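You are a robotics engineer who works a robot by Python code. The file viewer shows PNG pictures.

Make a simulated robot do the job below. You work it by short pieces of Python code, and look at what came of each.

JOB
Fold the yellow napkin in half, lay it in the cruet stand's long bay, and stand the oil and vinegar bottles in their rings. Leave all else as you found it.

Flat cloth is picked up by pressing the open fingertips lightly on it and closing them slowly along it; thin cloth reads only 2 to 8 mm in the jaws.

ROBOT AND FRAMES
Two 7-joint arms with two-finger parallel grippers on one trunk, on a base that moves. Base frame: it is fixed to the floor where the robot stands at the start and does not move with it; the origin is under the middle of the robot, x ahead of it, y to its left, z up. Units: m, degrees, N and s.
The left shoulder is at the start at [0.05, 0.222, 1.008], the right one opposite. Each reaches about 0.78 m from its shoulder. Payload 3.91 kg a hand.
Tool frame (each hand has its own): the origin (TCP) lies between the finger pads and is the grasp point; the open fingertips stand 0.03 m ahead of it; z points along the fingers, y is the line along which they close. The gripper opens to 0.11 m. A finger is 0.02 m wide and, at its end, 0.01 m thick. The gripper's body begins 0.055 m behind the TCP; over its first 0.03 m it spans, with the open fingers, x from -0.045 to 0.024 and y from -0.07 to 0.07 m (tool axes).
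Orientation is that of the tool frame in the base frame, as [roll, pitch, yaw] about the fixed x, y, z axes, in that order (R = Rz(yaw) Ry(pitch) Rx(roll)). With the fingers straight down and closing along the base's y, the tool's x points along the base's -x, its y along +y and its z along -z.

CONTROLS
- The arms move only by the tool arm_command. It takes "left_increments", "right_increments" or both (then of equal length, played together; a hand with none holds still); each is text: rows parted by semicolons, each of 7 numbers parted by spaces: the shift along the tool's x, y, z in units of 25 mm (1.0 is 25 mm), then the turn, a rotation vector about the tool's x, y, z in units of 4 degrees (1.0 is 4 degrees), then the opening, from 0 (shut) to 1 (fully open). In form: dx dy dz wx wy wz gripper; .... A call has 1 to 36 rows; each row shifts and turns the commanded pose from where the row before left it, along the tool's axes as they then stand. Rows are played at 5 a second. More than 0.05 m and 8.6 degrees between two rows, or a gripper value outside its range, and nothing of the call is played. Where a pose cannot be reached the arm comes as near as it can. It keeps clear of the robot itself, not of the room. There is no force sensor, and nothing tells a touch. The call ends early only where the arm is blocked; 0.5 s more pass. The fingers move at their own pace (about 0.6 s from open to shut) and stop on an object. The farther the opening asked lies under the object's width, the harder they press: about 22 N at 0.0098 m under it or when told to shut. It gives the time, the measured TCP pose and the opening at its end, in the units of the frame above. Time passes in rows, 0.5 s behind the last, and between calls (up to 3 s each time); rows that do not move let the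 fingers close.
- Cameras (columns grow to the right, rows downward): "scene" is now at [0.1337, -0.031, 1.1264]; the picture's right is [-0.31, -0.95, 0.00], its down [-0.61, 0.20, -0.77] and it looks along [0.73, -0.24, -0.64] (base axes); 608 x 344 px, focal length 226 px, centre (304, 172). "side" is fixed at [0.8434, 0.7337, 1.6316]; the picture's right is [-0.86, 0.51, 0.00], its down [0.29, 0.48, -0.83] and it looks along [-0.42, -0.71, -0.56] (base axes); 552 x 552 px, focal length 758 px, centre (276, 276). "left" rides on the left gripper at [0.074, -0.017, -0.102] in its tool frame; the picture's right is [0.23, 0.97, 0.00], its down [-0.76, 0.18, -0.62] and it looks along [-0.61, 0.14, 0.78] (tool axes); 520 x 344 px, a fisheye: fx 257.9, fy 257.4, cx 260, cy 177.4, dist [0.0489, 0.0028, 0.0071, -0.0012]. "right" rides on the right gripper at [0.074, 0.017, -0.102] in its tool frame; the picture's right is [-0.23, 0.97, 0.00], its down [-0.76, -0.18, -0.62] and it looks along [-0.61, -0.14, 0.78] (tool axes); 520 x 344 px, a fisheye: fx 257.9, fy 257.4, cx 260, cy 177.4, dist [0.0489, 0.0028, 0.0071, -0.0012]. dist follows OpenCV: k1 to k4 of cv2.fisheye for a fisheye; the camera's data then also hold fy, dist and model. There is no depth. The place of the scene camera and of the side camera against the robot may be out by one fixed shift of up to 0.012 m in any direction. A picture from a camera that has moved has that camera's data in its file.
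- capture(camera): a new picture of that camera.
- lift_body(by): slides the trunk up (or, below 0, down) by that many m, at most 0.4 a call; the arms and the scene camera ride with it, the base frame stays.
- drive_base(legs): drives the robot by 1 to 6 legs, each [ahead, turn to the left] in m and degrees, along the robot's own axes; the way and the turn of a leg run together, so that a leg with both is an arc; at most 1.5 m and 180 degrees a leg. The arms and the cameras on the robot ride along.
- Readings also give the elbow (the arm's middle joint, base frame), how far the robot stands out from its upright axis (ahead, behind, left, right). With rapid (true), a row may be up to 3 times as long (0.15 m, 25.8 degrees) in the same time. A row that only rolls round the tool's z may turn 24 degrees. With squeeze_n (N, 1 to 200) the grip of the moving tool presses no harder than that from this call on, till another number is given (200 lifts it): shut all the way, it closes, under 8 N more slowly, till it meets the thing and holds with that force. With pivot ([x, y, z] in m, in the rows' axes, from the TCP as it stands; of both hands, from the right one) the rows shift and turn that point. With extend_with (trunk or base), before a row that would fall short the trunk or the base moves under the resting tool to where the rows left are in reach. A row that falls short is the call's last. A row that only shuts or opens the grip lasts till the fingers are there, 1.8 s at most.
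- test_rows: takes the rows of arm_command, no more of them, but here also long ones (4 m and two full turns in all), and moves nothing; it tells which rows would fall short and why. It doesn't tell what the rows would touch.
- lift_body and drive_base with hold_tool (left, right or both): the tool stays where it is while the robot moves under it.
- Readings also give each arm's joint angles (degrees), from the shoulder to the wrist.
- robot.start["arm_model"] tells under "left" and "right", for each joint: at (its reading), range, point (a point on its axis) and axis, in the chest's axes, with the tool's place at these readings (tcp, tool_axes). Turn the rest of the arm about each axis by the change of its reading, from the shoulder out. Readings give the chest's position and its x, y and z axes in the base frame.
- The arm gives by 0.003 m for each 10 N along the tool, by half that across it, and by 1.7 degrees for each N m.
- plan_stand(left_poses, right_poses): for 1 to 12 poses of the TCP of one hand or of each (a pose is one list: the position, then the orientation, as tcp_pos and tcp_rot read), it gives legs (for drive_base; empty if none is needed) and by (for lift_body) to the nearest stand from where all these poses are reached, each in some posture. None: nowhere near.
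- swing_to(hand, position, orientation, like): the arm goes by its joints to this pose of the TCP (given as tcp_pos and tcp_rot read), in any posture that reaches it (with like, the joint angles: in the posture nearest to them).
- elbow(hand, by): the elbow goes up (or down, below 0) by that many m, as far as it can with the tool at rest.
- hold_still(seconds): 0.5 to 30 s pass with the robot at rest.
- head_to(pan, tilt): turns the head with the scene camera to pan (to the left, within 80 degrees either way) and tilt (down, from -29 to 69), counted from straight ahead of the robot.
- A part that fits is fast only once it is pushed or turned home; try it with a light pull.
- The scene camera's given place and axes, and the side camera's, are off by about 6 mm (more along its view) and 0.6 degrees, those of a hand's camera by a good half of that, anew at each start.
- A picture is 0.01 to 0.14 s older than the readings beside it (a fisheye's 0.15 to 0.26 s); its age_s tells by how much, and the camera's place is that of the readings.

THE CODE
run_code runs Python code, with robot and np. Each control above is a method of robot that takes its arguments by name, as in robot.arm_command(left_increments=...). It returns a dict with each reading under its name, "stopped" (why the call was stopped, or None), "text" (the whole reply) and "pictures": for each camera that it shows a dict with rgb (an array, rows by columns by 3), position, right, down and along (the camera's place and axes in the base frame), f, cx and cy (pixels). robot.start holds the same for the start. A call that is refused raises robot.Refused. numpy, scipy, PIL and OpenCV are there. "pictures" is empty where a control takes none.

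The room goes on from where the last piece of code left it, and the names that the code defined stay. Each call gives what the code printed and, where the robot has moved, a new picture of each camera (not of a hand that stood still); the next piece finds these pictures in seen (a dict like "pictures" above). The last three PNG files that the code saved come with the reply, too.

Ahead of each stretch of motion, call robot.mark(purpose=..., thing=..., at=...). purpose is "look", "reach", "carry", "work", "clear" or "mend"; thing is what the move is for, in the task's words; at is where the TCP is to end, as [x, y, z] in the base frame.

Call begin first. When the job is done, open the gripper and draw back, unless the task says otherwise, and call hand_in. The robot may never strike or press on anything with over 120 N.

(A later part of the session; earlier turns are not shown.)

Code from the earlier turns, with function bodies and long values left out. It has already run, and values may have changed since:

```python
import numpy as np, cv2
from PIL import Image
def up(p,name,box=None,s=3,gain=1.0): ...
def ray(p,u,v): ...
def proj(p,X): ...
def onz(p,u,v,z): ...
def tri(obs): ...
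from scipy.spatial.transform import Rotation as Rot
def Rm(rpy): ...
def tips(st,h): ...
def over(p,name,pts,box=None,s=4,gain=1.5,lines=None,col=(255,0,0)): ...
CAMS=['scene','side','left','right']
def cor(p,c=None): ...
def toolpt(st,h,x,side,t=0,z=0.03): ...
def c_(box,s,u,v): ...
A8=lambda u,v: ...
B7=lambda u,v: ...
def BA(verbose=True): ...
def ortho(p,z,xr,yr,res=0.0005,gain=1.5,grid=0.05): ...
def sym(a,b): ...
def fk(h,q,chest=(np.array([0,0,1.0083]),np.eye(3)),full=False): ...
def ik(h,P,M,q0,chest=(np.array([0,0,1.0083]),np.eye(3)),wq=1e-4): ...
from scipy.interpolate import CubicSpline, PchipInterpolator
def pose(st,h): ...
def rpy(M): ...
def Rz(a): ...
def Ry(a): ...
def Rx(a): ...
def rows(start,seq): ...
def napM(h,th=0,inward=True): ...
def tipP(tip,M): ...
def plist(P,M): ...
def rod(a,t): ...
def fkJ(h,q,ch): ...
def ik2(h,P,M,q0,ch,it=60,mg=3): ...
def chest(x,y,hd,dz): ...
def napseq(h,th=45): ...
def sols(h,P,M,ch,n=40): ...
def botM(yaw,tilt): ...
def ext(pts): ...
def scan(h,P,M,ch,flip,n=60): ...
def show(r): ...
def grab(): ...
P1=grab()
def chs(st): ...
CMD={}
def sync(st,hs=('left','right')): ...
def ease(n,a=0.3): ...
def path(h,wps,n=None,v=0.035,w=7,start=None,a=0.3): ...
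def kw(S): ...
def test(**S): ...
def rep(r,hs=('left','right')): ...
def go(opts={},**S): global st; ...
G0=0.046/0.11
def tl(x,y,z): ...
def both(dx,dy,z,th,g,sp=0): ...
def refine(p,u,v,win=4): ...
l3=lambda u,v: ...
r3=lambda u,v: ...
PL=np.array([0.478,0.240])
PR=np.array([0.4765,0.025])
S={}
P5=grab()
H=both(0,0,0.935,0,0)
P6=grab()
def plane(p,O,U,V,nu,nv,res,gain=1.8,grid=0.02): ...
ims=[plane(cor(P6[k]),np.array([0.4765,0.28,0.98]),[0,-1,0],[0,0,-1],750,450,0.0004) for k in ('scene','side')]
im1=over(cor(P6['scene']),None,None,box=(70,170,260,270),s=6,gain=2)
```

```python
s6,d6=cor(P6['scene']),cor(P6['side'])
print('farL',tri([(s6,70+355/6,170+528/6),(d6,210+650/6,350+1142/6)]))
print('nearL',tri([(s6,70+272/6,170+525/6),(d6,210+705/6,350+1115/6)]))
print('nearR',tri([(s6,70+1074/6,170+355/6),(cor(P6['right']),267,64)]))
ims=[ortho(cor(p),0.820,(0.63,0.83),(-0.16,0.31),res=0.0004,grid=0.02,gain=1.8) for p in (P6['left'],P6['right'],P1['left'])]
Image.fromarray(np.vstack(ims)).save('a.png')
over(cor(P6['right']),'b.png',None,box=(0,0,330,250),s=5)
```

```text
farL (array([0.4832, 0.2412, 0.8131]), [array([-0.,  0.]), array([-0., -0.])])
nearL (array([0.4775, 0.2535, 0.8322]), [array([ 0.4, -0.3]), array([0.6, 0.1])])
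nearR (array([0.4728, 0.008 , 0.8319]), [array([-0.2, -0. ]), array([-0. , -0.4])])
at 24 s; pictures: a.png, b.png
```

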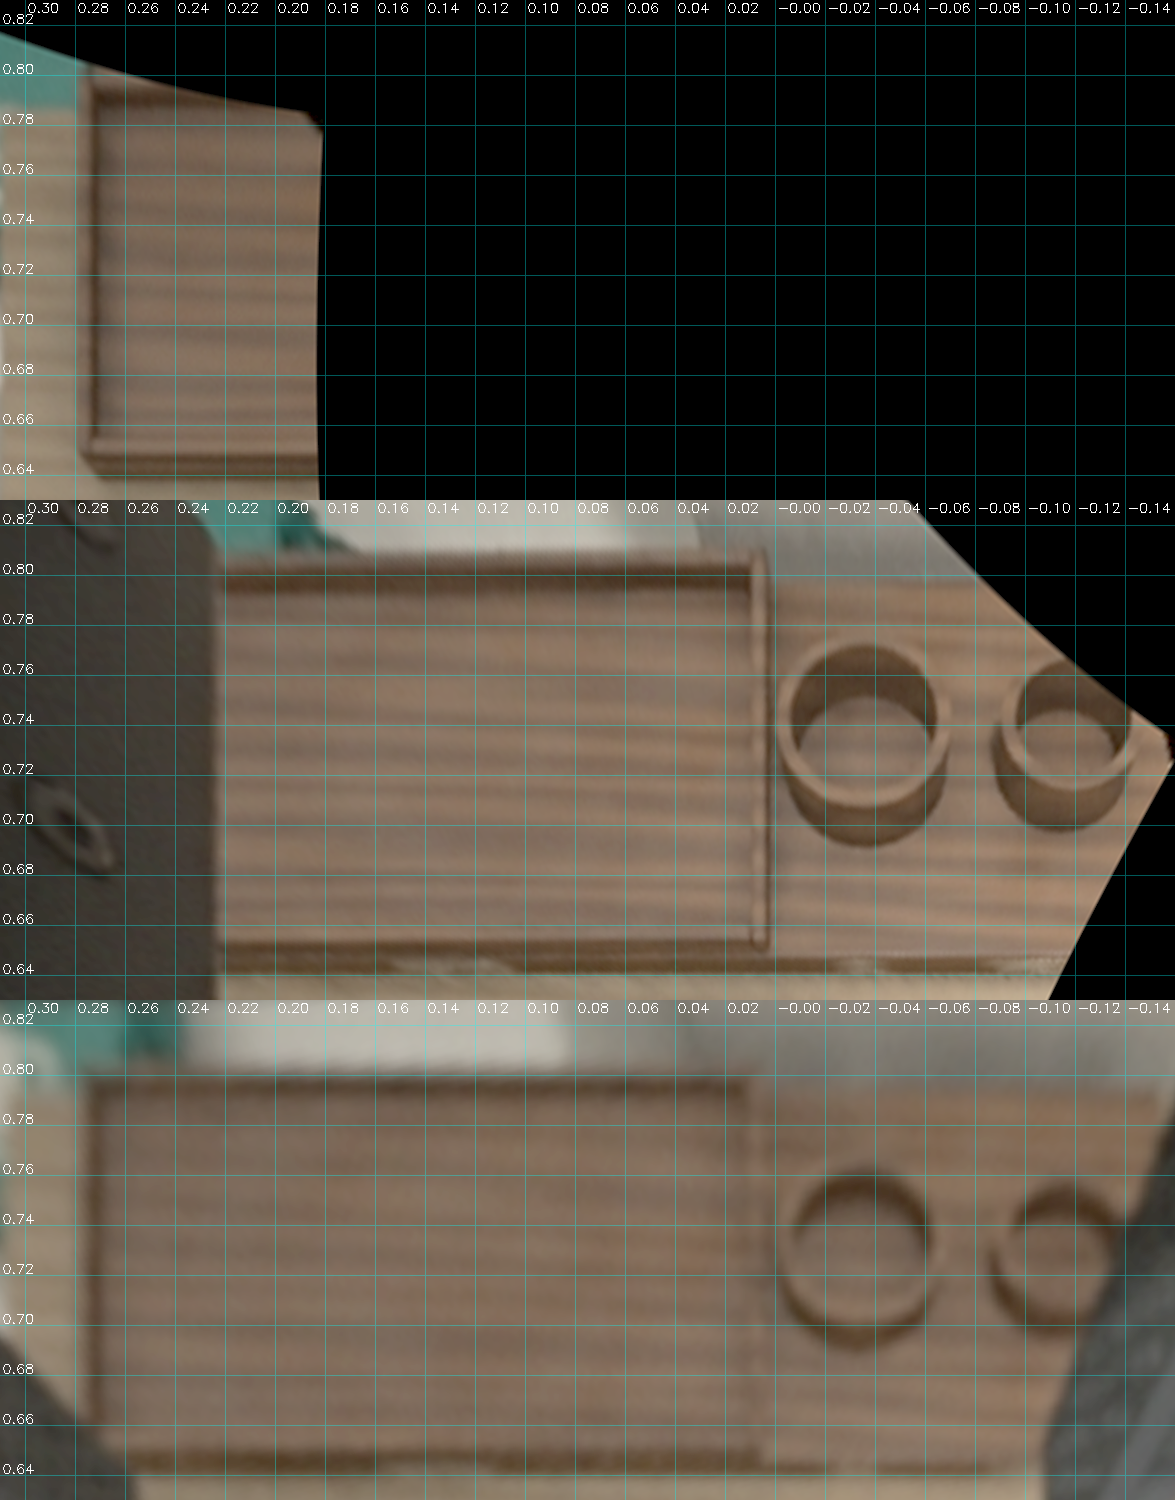

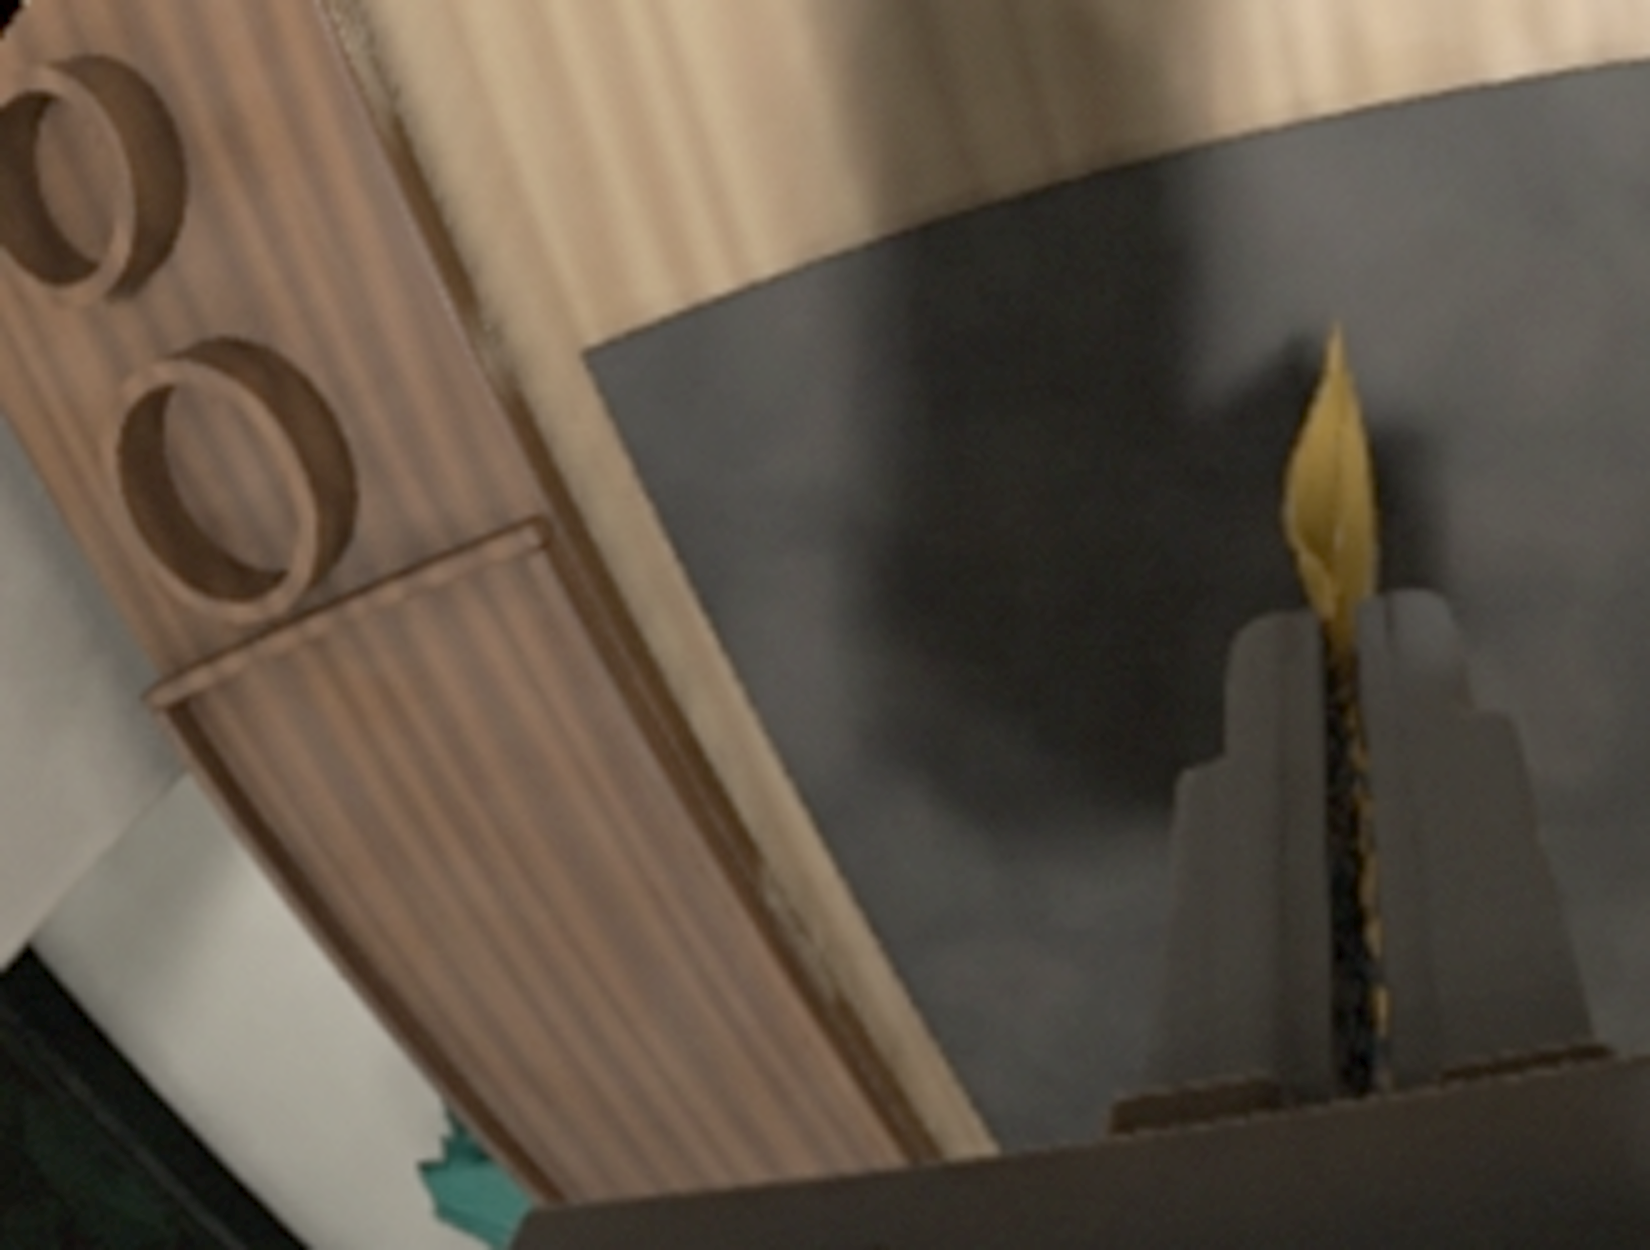

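```python
def two(xl,zl,xr,zr,th,g,dy=0.011):
    Ml=napM('left',th,True);Mr=napM('right',th,False)
    return dict(left=(tipP([xl,PL[1]+dy-0.0005,zl],Ml),Ml,g),right=(tipP([xr,PR[1]+dy,zr],Mr),Mr,g))
def path2(Wp,n,**k):
    # one time base for both hands so that their spacing stays fixed
    W={h:[CMD[h]]+[x[h] for x in Wp] for h in('left','right')}
    d=np.maximum(np.mean([np.linalg.norm(np.diff([x[0] for x in W[h]],axis=0),axis=1) for h in W],0),1e-3);t=np.r_[0,np.cumsum(d)]
    s=ease(n,k.get('a',0.3))*t[-1];o={}
    for h in W:
        Rs=Rot.from_matrix([x[1] for x in W[h]]);PP=PchipInterpolator(t,[x[0] for x in W[h]])(s)
        RR=(Rot.from_rotvec(PchipInterpolator(t,(Rs*Rs[0].inv()).as_rotvec())(s))*Rs[0]).as_matrix()
        o[h]=[(PP[i],RR[i],float(np.interp(s[i],t,[x[2] for x in W[h]]))) for i in range(n)]
    return o
S=path2([two(0.60,0.962,0.60,0.960,24,0,0.005),two(0.772,0.950,0.776,0.946,55,0)],22)
test(**S)
robot.mark(purpose='carry',thing='yellow napkin',at=[0.65,0.25,0.85])
r=go(**S)
```

```text
every row is in reach
t 29.9 stopped None chest [0.0426, -0.0002, 1.109]
  left [0.7467 0.2503 0.9665] [-125.0, 0.1, -90.0] open 0.0019 err mm [-0.7 -0.2 -0.7] deg [ 0.1 -0.   0. ] q [93.7, 32.7, -103.5, 67.1, -125.6, 38.3, -34.6] el [0.3382, 0.3768, 1.1185]
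  right [0.7507 0.0348 0.963 ] [-125.2, -0.2, -89.9] open 0.0023 err mm [-0.7 -1.2 -0.2] deg [-0.2  0.2  0.1] q [97.1, -5.5, -117.8, 44.9, 60.6, -47.6, -13.7] el [0.394, -0.1599, 1.1354]
at 30 s; pictures: scene, right, left, side
```

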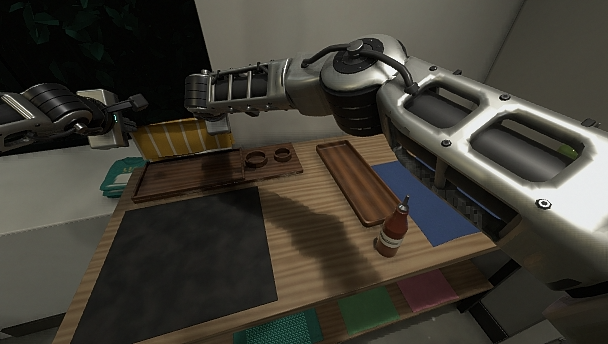

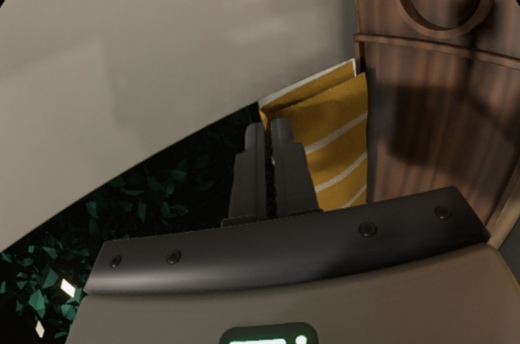

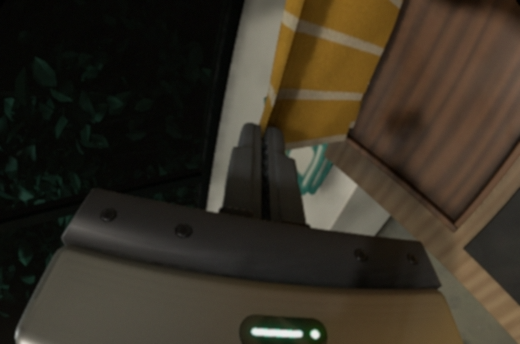

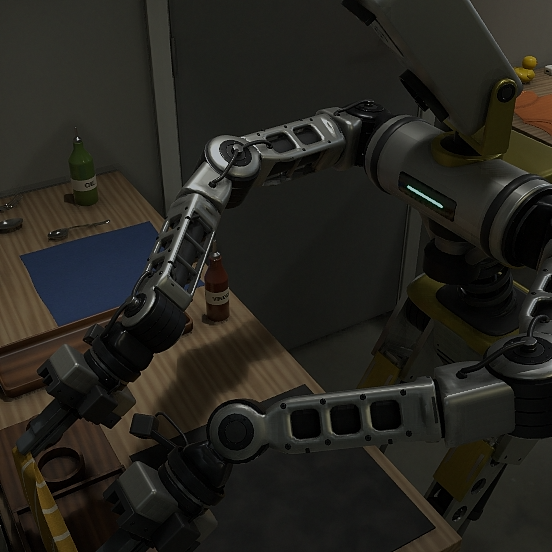

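```python
P7={k:robot.capture(camera=k)['pictures'][k] for k in CAMS}
for k in P7: P7[k]['cam']=k
bay=np.array([[0.657,0.010,0.82],[0.80,0.010,0.82],[0.80,0.27,0.82],[0.657,0.27,0.82],[0.657,0.010,0.82]])
def dense(l,n=20): return np.vstack([np.linspace(a,b,n) for a,b in zip(l[:-1],l[1:])])
over(cor(P7['scene']),'a.png',None,box=(110,100,270,210),s=9,gain=2,lines=[dense(bay)])
im1=over(cor(P7['right']),None,None,box=(220,0,420,220),s=4.5,gain=2,lines=[dense(bay)])
im2=over(cor(P7['left']),None,None,box=(230,0,430,220),s=4.5,gain=2,lines=[dense(bay)])
Image.fromarray(np.hstack([im1,im2])).save('b.png')
over(cor(P7['side']),'c.png',None,box=(0,420,130,552),s=8,gain=2,lines=[dense(bay)])
```

```text
at 31 s; pictures: a.png, b.png, c.png
```

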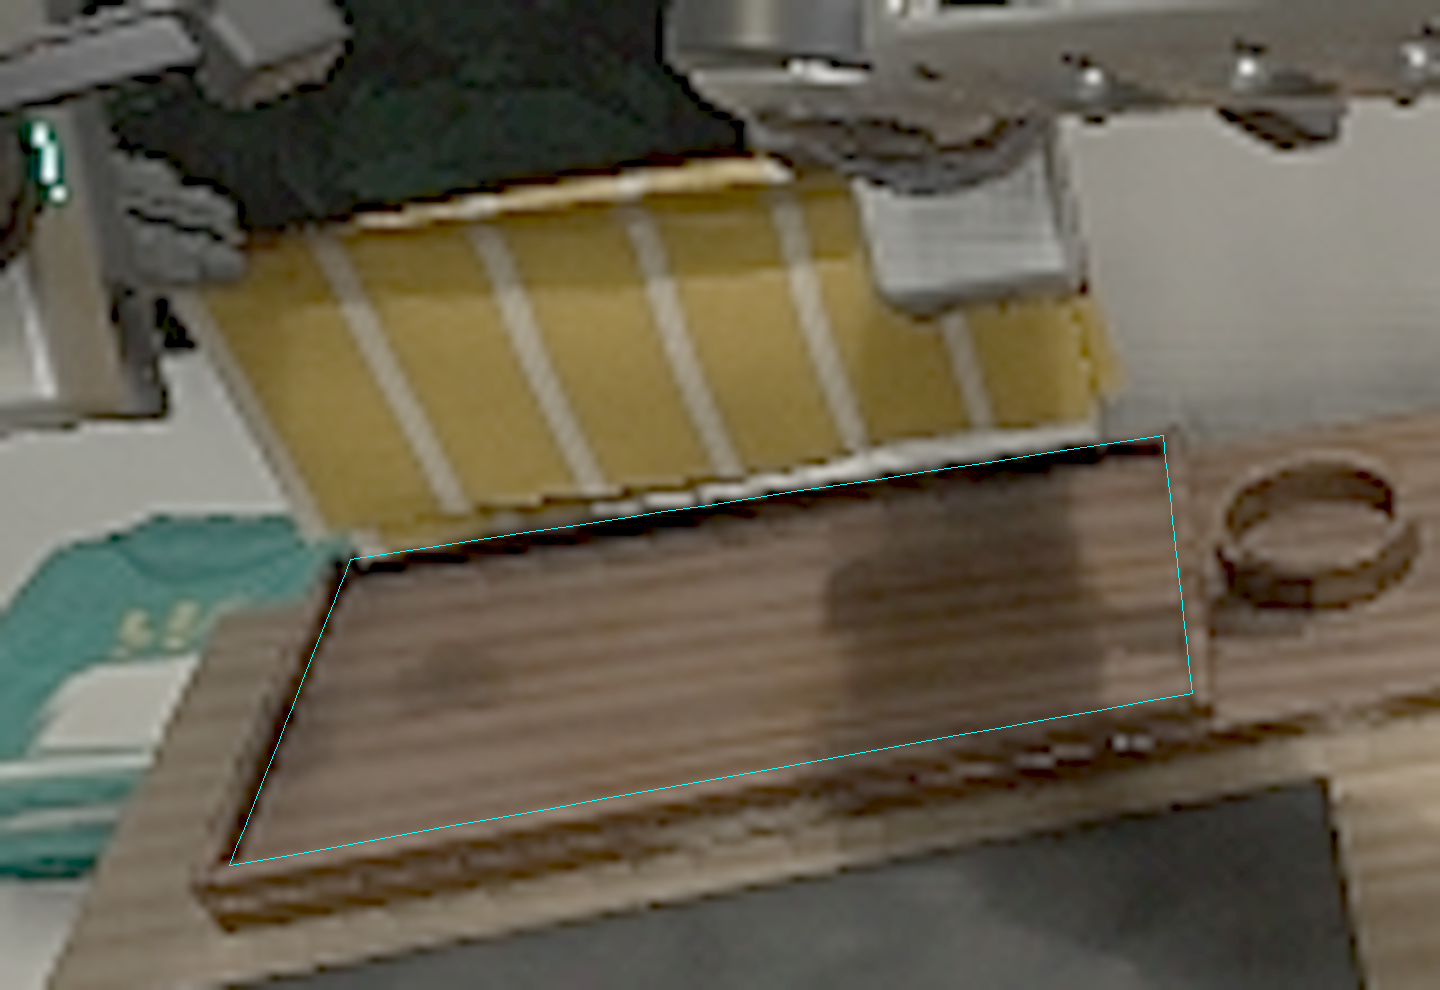

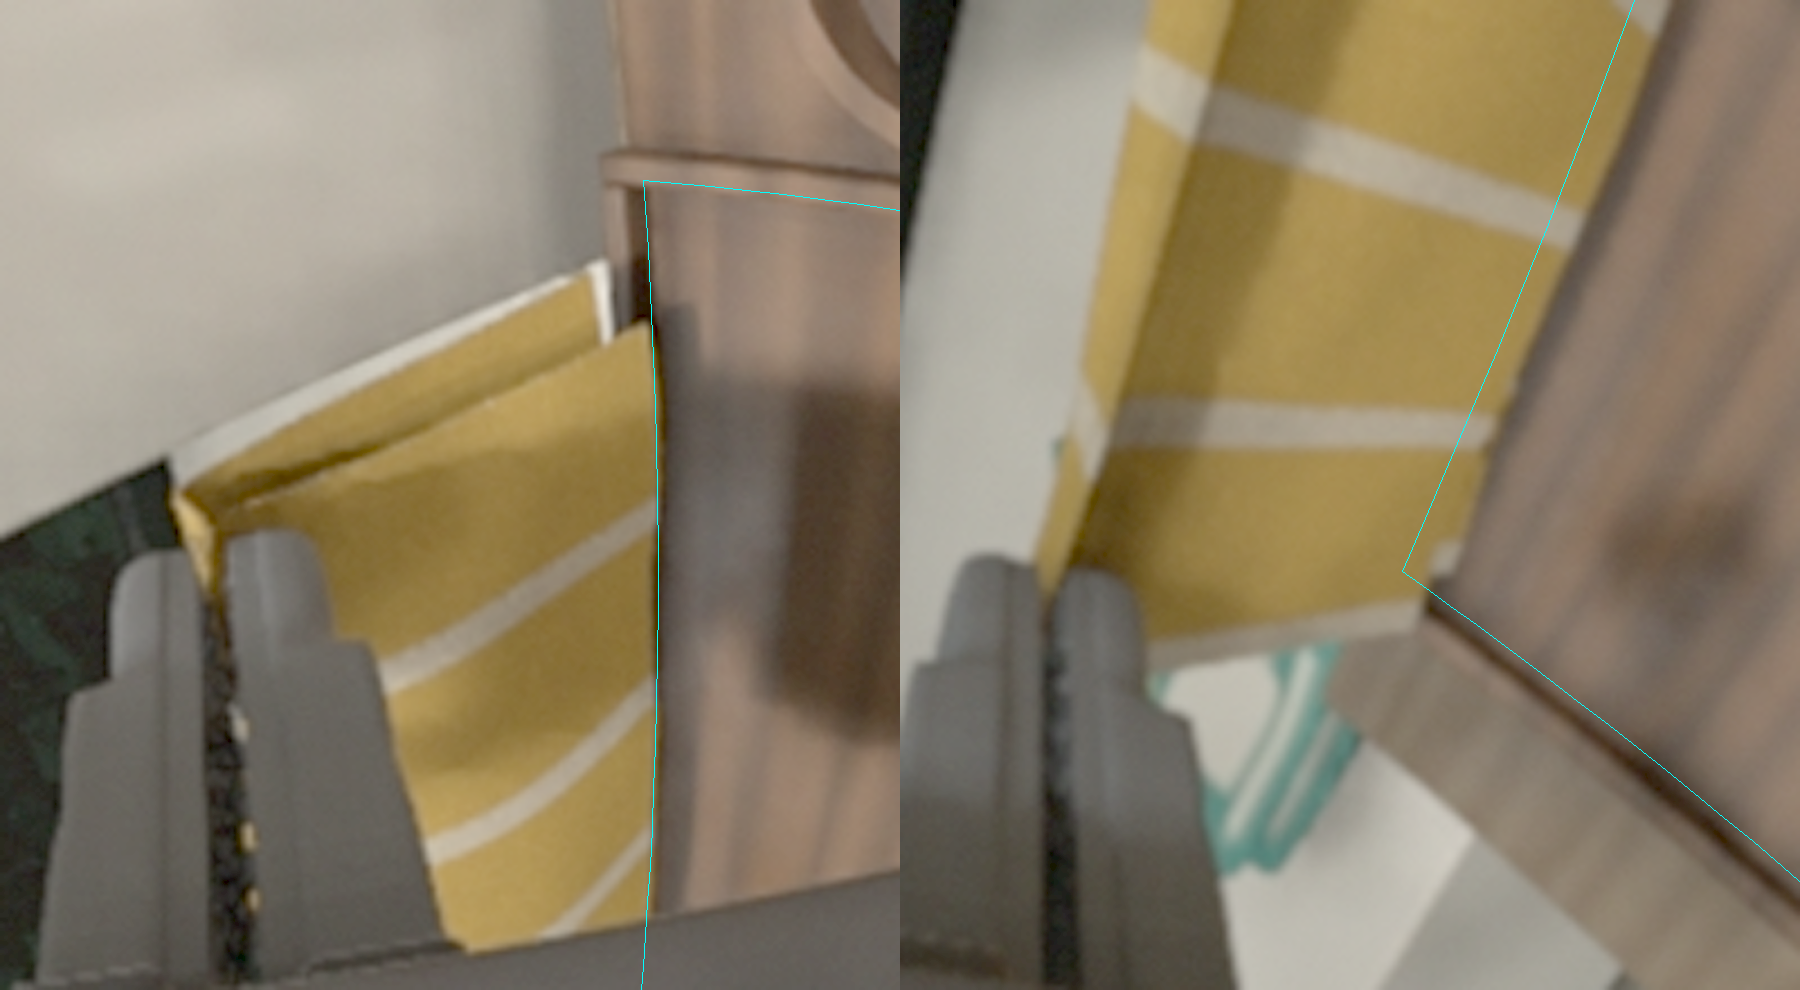

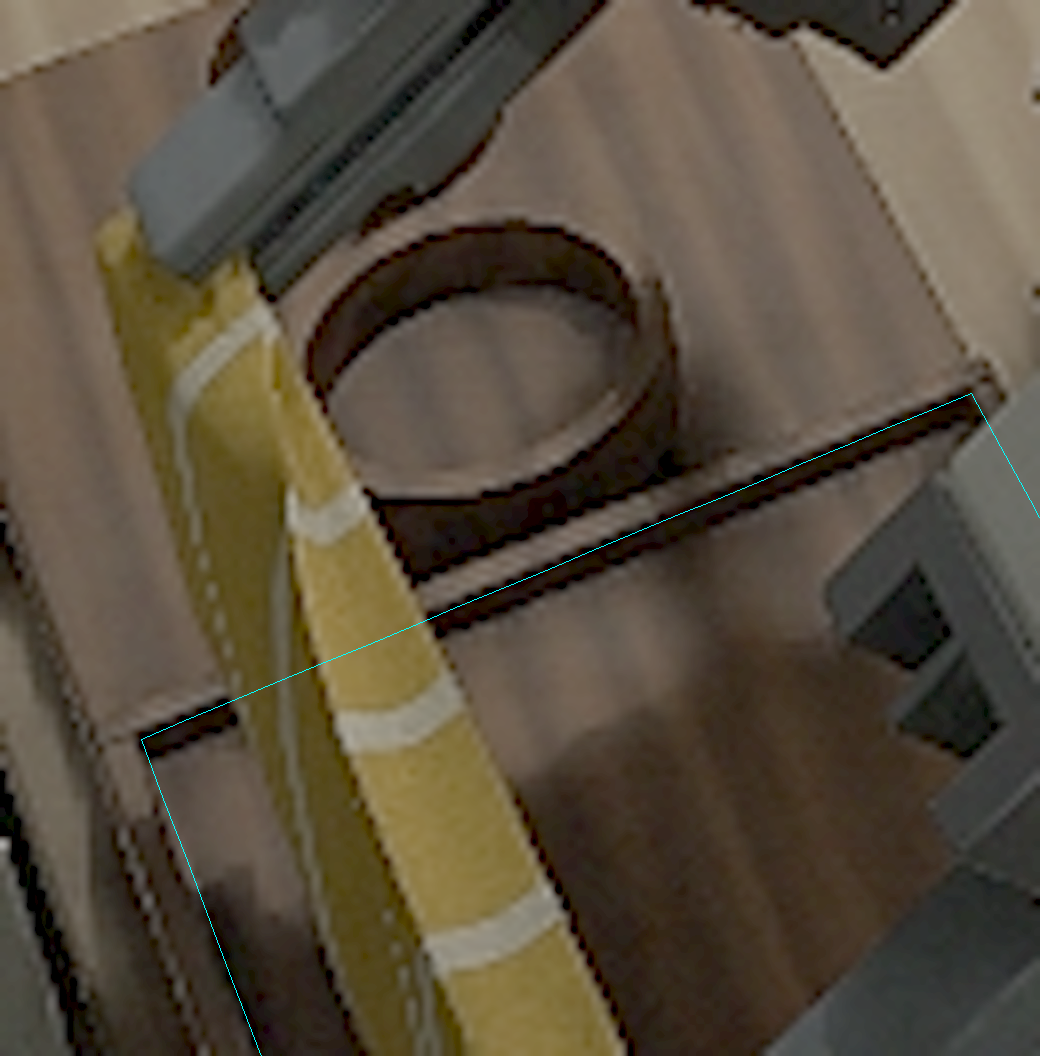

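```python
S=path2([two(0.778,0.930,0.783,0.922,56,0),two(0.762,0.910,0.770,0.904,56,0),two(0.725,0.873,0.735,0.870,55,0),two(0.695,0.843,0.706,0.840,55,0),two(0.675,0.830,0.688,0.828,55,0)],18,a=0.2)
test(**S)
robot.mark(purpose='carry',thing='yellow napkin',at=S['left'][-1][0].tolist())
r=go(**S)
P8=grab()
over(cor(P8['scene']),'a.png',None,box=(90,110,270,230),s=8,gain=2,lines=[dense(bay)])
over(cor(P8['side']),'c.png',None,box=(0,420,170,552),s=7,gain=2,lines=[dense(bay)])
```

```text
every row is in reach
t 34.5 stopped None chest [0.0425, -0.0004, 1.1093]
  left [0.6506 0.2514 0.8486] [-124.9, -0.1, -90.2] open 0.0019 err mm [0.2 0.9 1.4] deg [-0.1 -0.1 -0.2] q [79.3, 45.1, -103.7, 91.1, -159.4, 42.4, -6.3] el [0.293, 0.4322, 1.0651]
  right [0.6624 0.0358 0.8457] [-125.0, -0.2, -90.0] open 0.0023 err mm [-1.  -0.2  0.5] deg [-0.2  0.   0. ] q [89.8, 0.2, -122.6, 69.9, 36.4, -56.9, 16.4] el [0.4016, -0.1934, 1.0971]
at 35 s; pictures: scene, right, left, side, a.png, c.png
```

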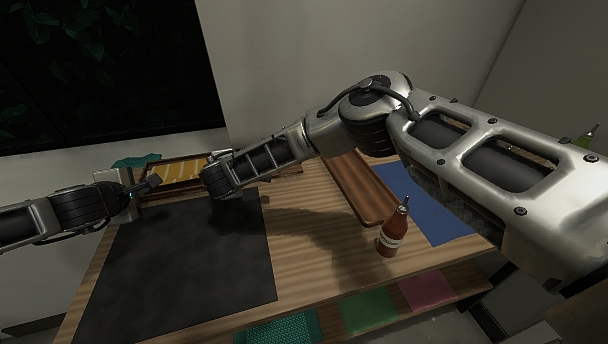

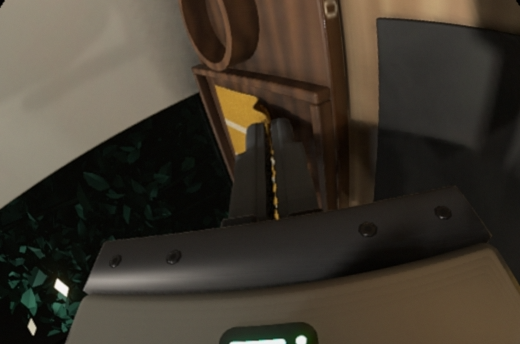

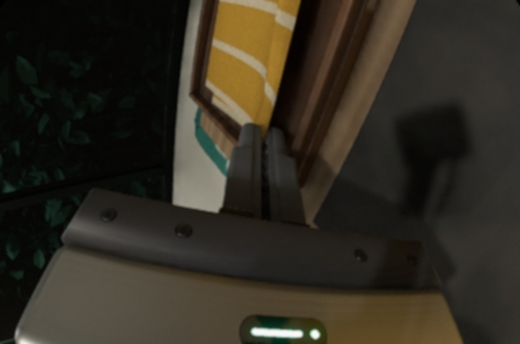

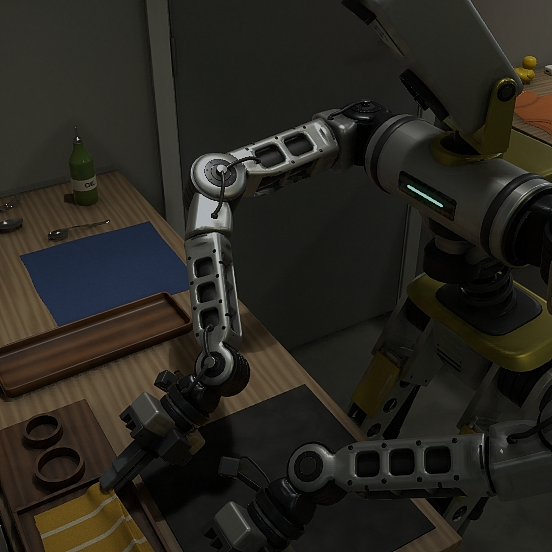

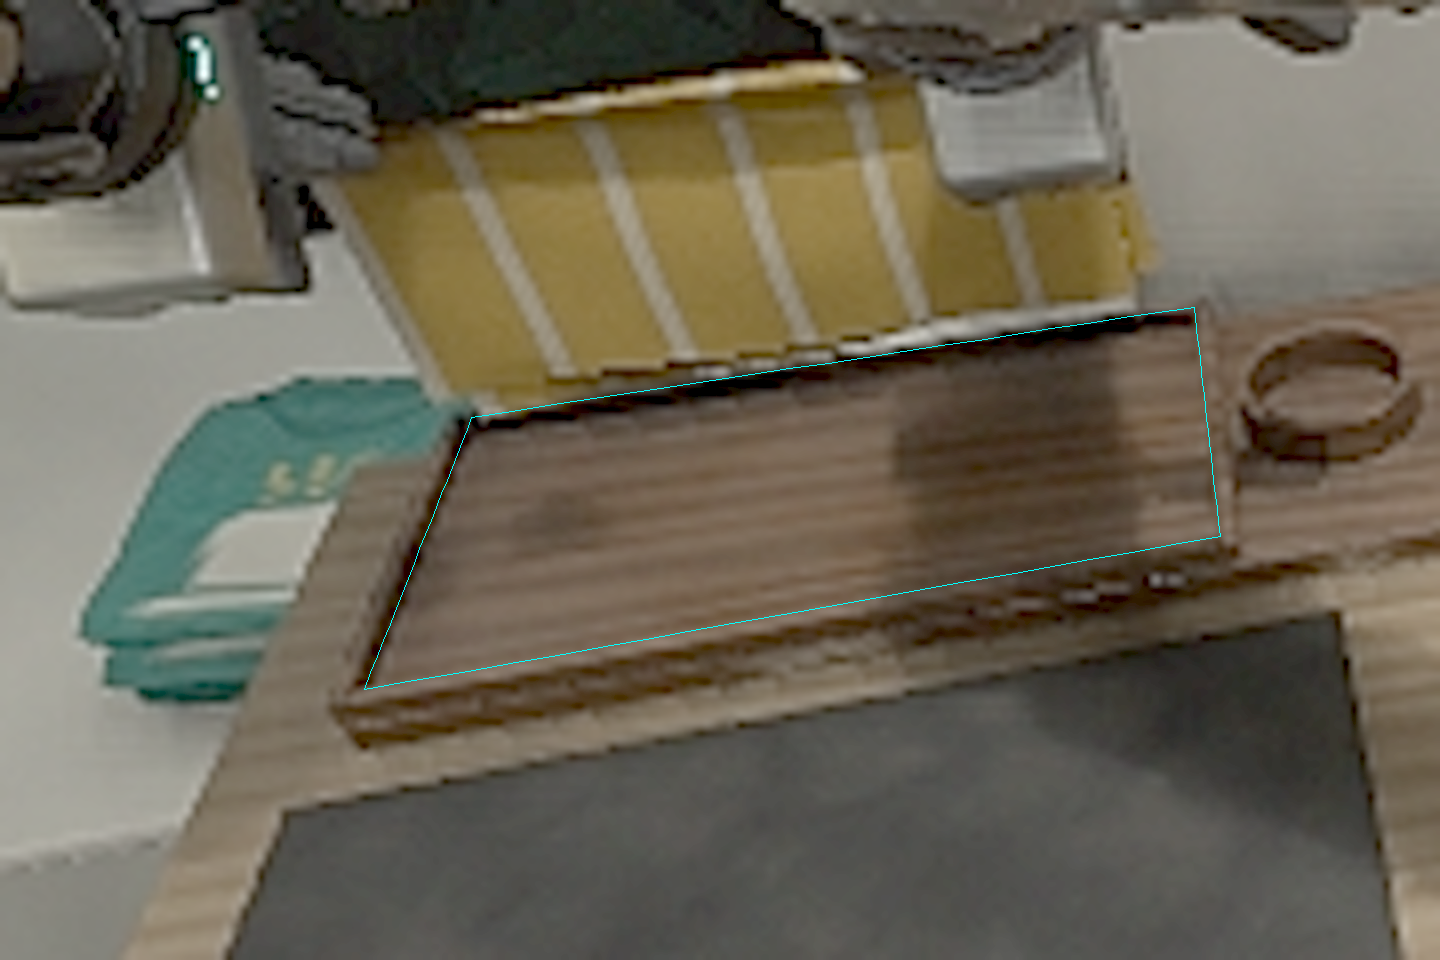

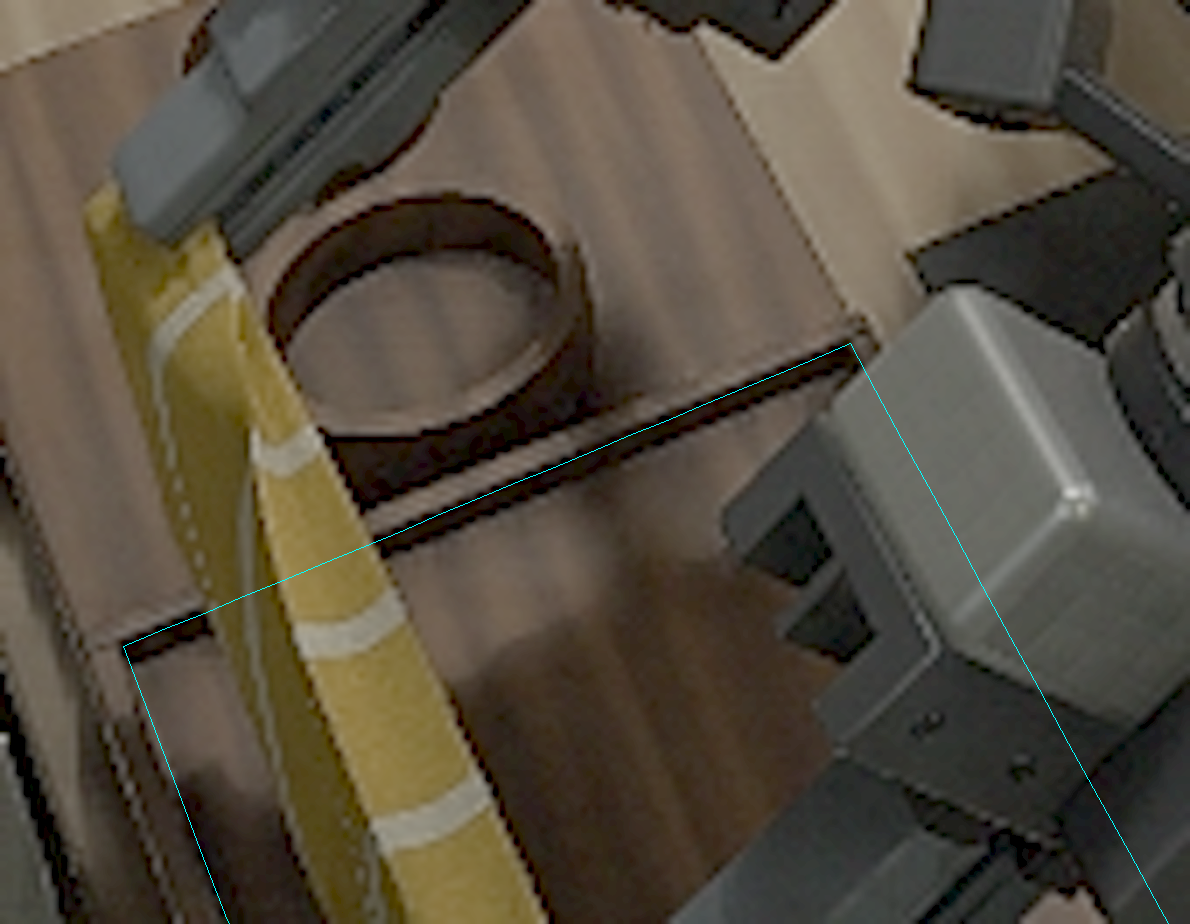

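```python
P8=grab()
im1=over(cor(P8['right']),None,None,box=(170,40,370,240),s=4.5,gain=2,lines=[dense(bay)])
im2=over(cor(P8['left']),None,None,box=(170,0,370,200),s=4.5,gain=2,lines=[dense(bay)])
Image.fromarray(np.hstack([im1,im2])).save('b.png')
over(cor(P8['side']),'c.png',None,box=(0,440,170,552),s=8,gain=2,lines=[dense(bay)])
ims=[ortho(cor(P8[k]),0.815,(0.63,0.83),(-0.02,0.30),res=0.0004,grid=0.02,gain=1.8) for k in CAMS]
Image.fromarray(np.vstack([np.hstack(ims[:2]),np.hstack(ims[2:])])).save('a.png')
```

```text
at 35 s; pictures: b.png, c.png, a.png
```

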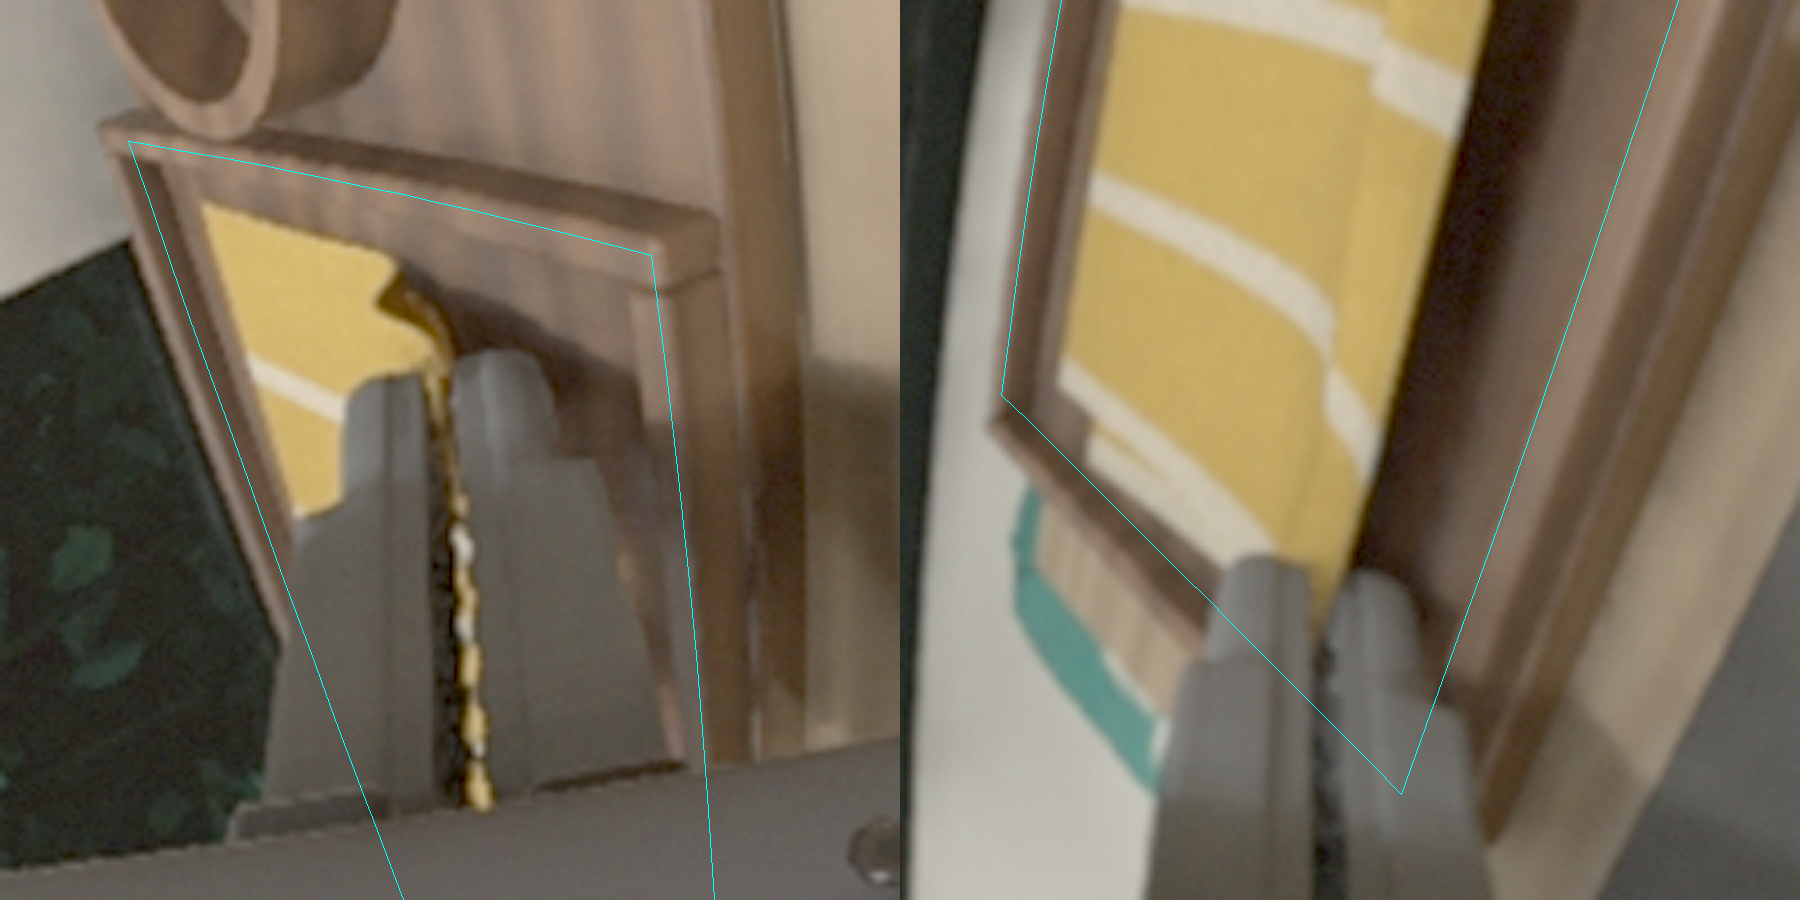

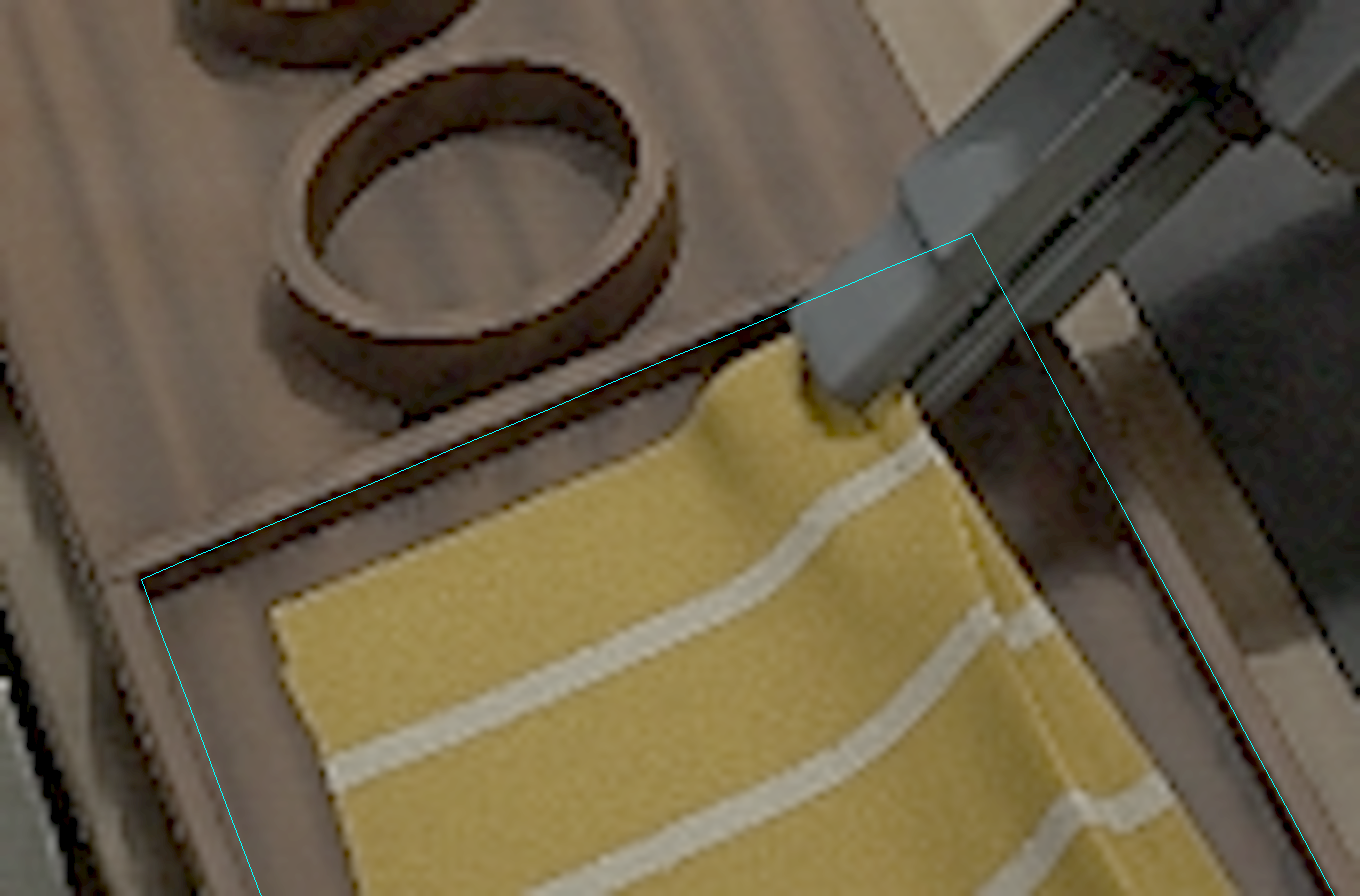

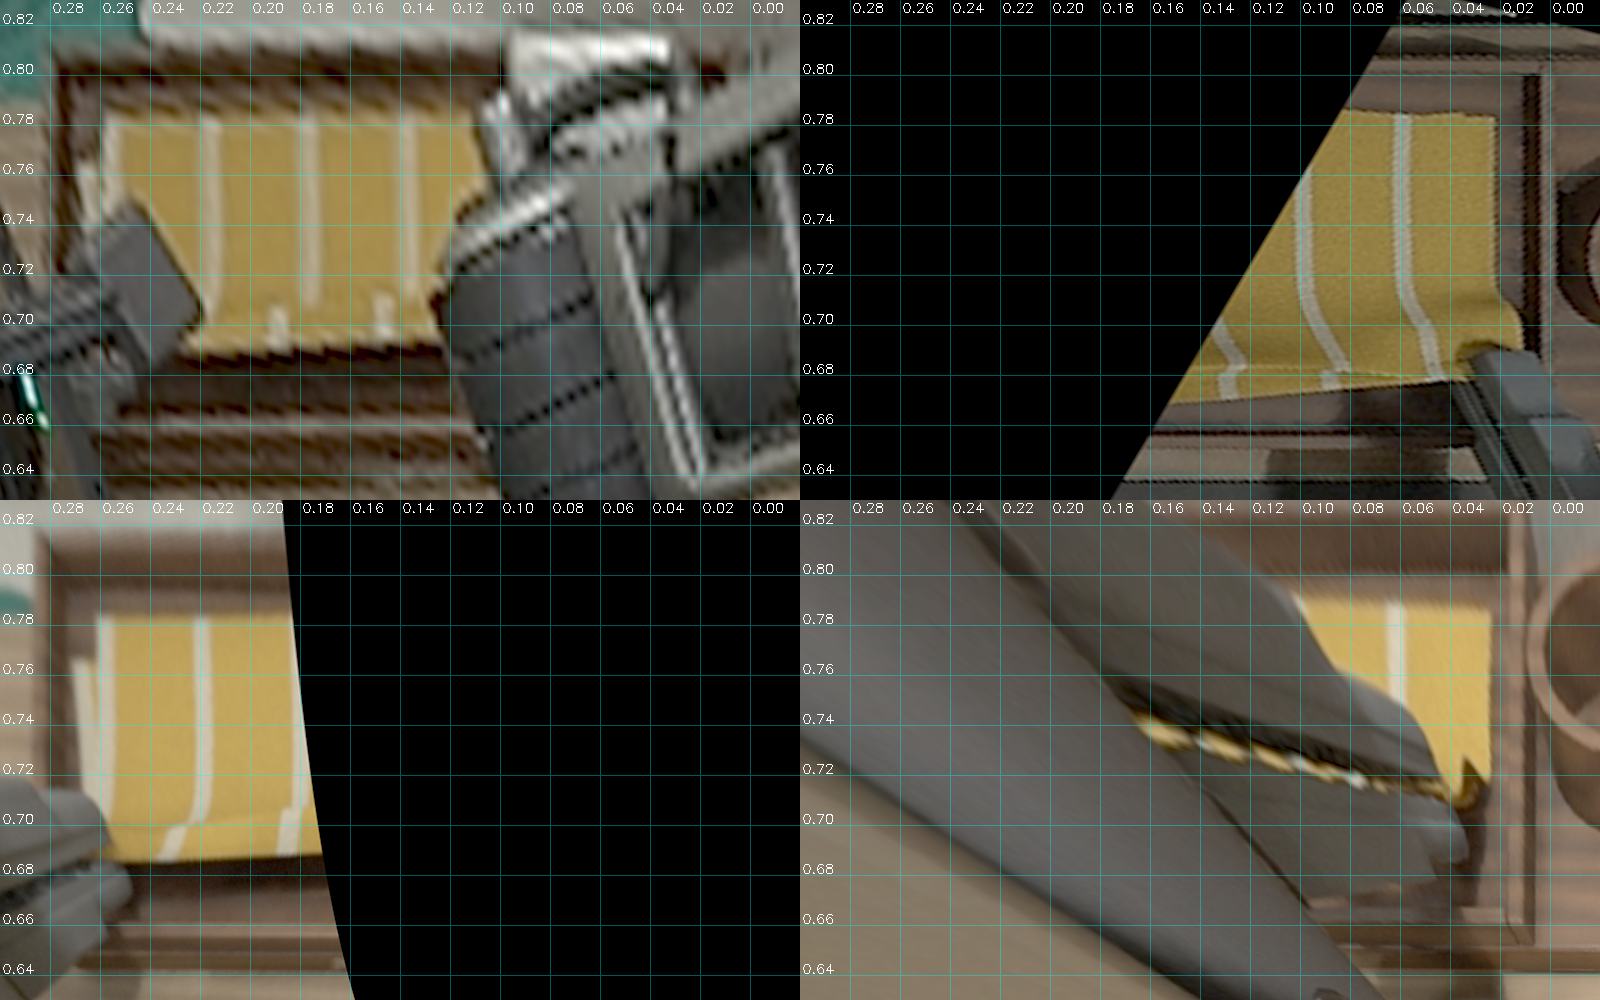

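```python
S={}
for h in ('left','right'):
    P,M,g=CMD[h];nrm=np.array([np.cos(np.radians(55)),0,np.sin(np.radians(55))]);ax=M[:,2]
    P1_=P+nrm*0.007+ax*0.001
    s=[(P+nrm*0.003,M,0.008/0.11),(P1_,M,0.017/0.11),(P1_,M,0.017/0.11),(P1_,M,0.017/0.11)]
    s+=path(h,[(P1_-ax*0.035,M,0.017/0.11),(P1_-ax*0.08+[0,0,0.05],M,0.017/0.11)],n=10,start=s[-1])
    S[h]=s
test(**S)
robot.mark(purpose='clear',thing='yellow napkin',at=S['left'][-1][0].tolist())
r=go(**S)
```

```text
every row is in reach
t 37.7 stopped None chest [0.0415, 0.0014, 1.1084]
  left [0.5881 0.2498 0.9503] [-125.0, -0.3, -90.0] open 0.017 err mm [-1.6 -0.7  2. ] deg [-0.3  0.   0. ] q [91.8, 56.8, -101.7, 113.5, -147.0, 55.5, -13.3] el [0.2533, 0.4674, 1.11]
  right [0.602  0.0354 0.9466] [-125.0, -0.2, -90.0] open 0.0165 err mm [-0.7 -0.6  0.3] deg [-0.2  0.   0. ] q [103.8, 6.7, -115.9, 93.1, 44.3, -70.7, 16.6] el [0.3968, -0.224, 1.1696]
at 38 s; pictures: scene, right, left, side
```

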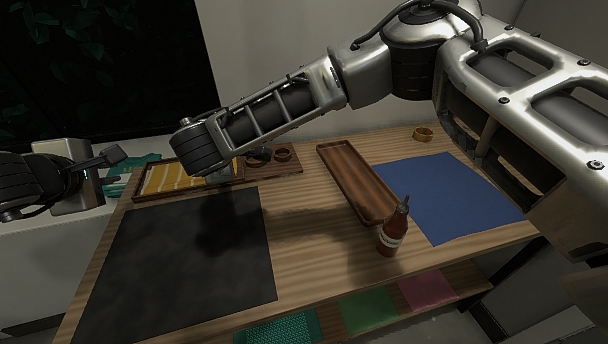

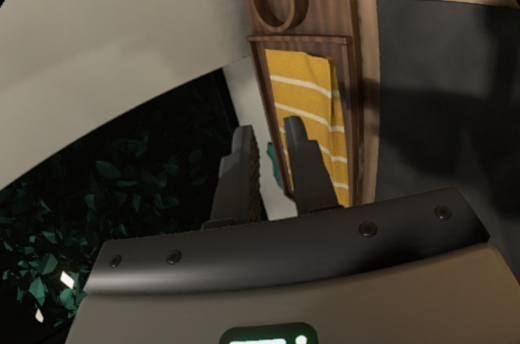

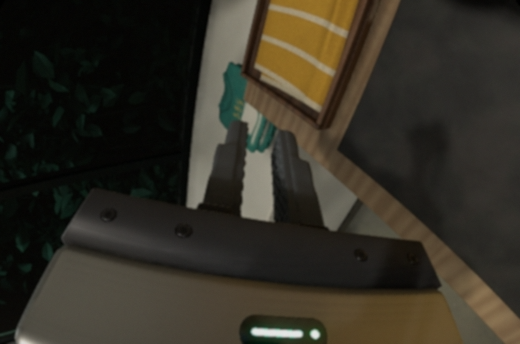

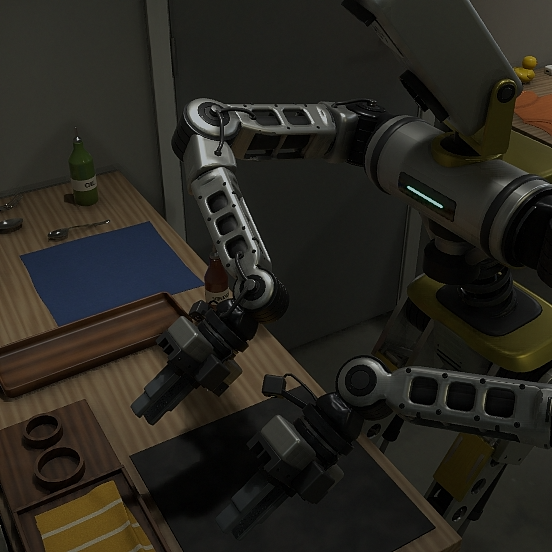

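```python
P9=grab()
ims=[ortho(cor(P9[k]),0.815,(0.63,0.83),(-0.02,0.30),res=0.0004,grid=0.02,gain=1.8) for k in CAMS]
Image.fromarray(np.vstack([np.hstack(ims[:2]),np.hstack(ims[2:])])).save('a.png')
im1=over(cor(P9['right']),None,None,box=(220,0,440,240),s=4,gain=1.6)
im2=over(cor(P9['left']),None,None,box=(220,0,440,240),s=4,gain=1.6)
Image.fromarray(np.hstack([im1,im2])).save('b.png')
over(cor(P9['side']),'c.png',None,box=(0,440,170,552),s=8,gain=2)
```

```text
at 38 s; pictures: a.png, b.png, c.png
```

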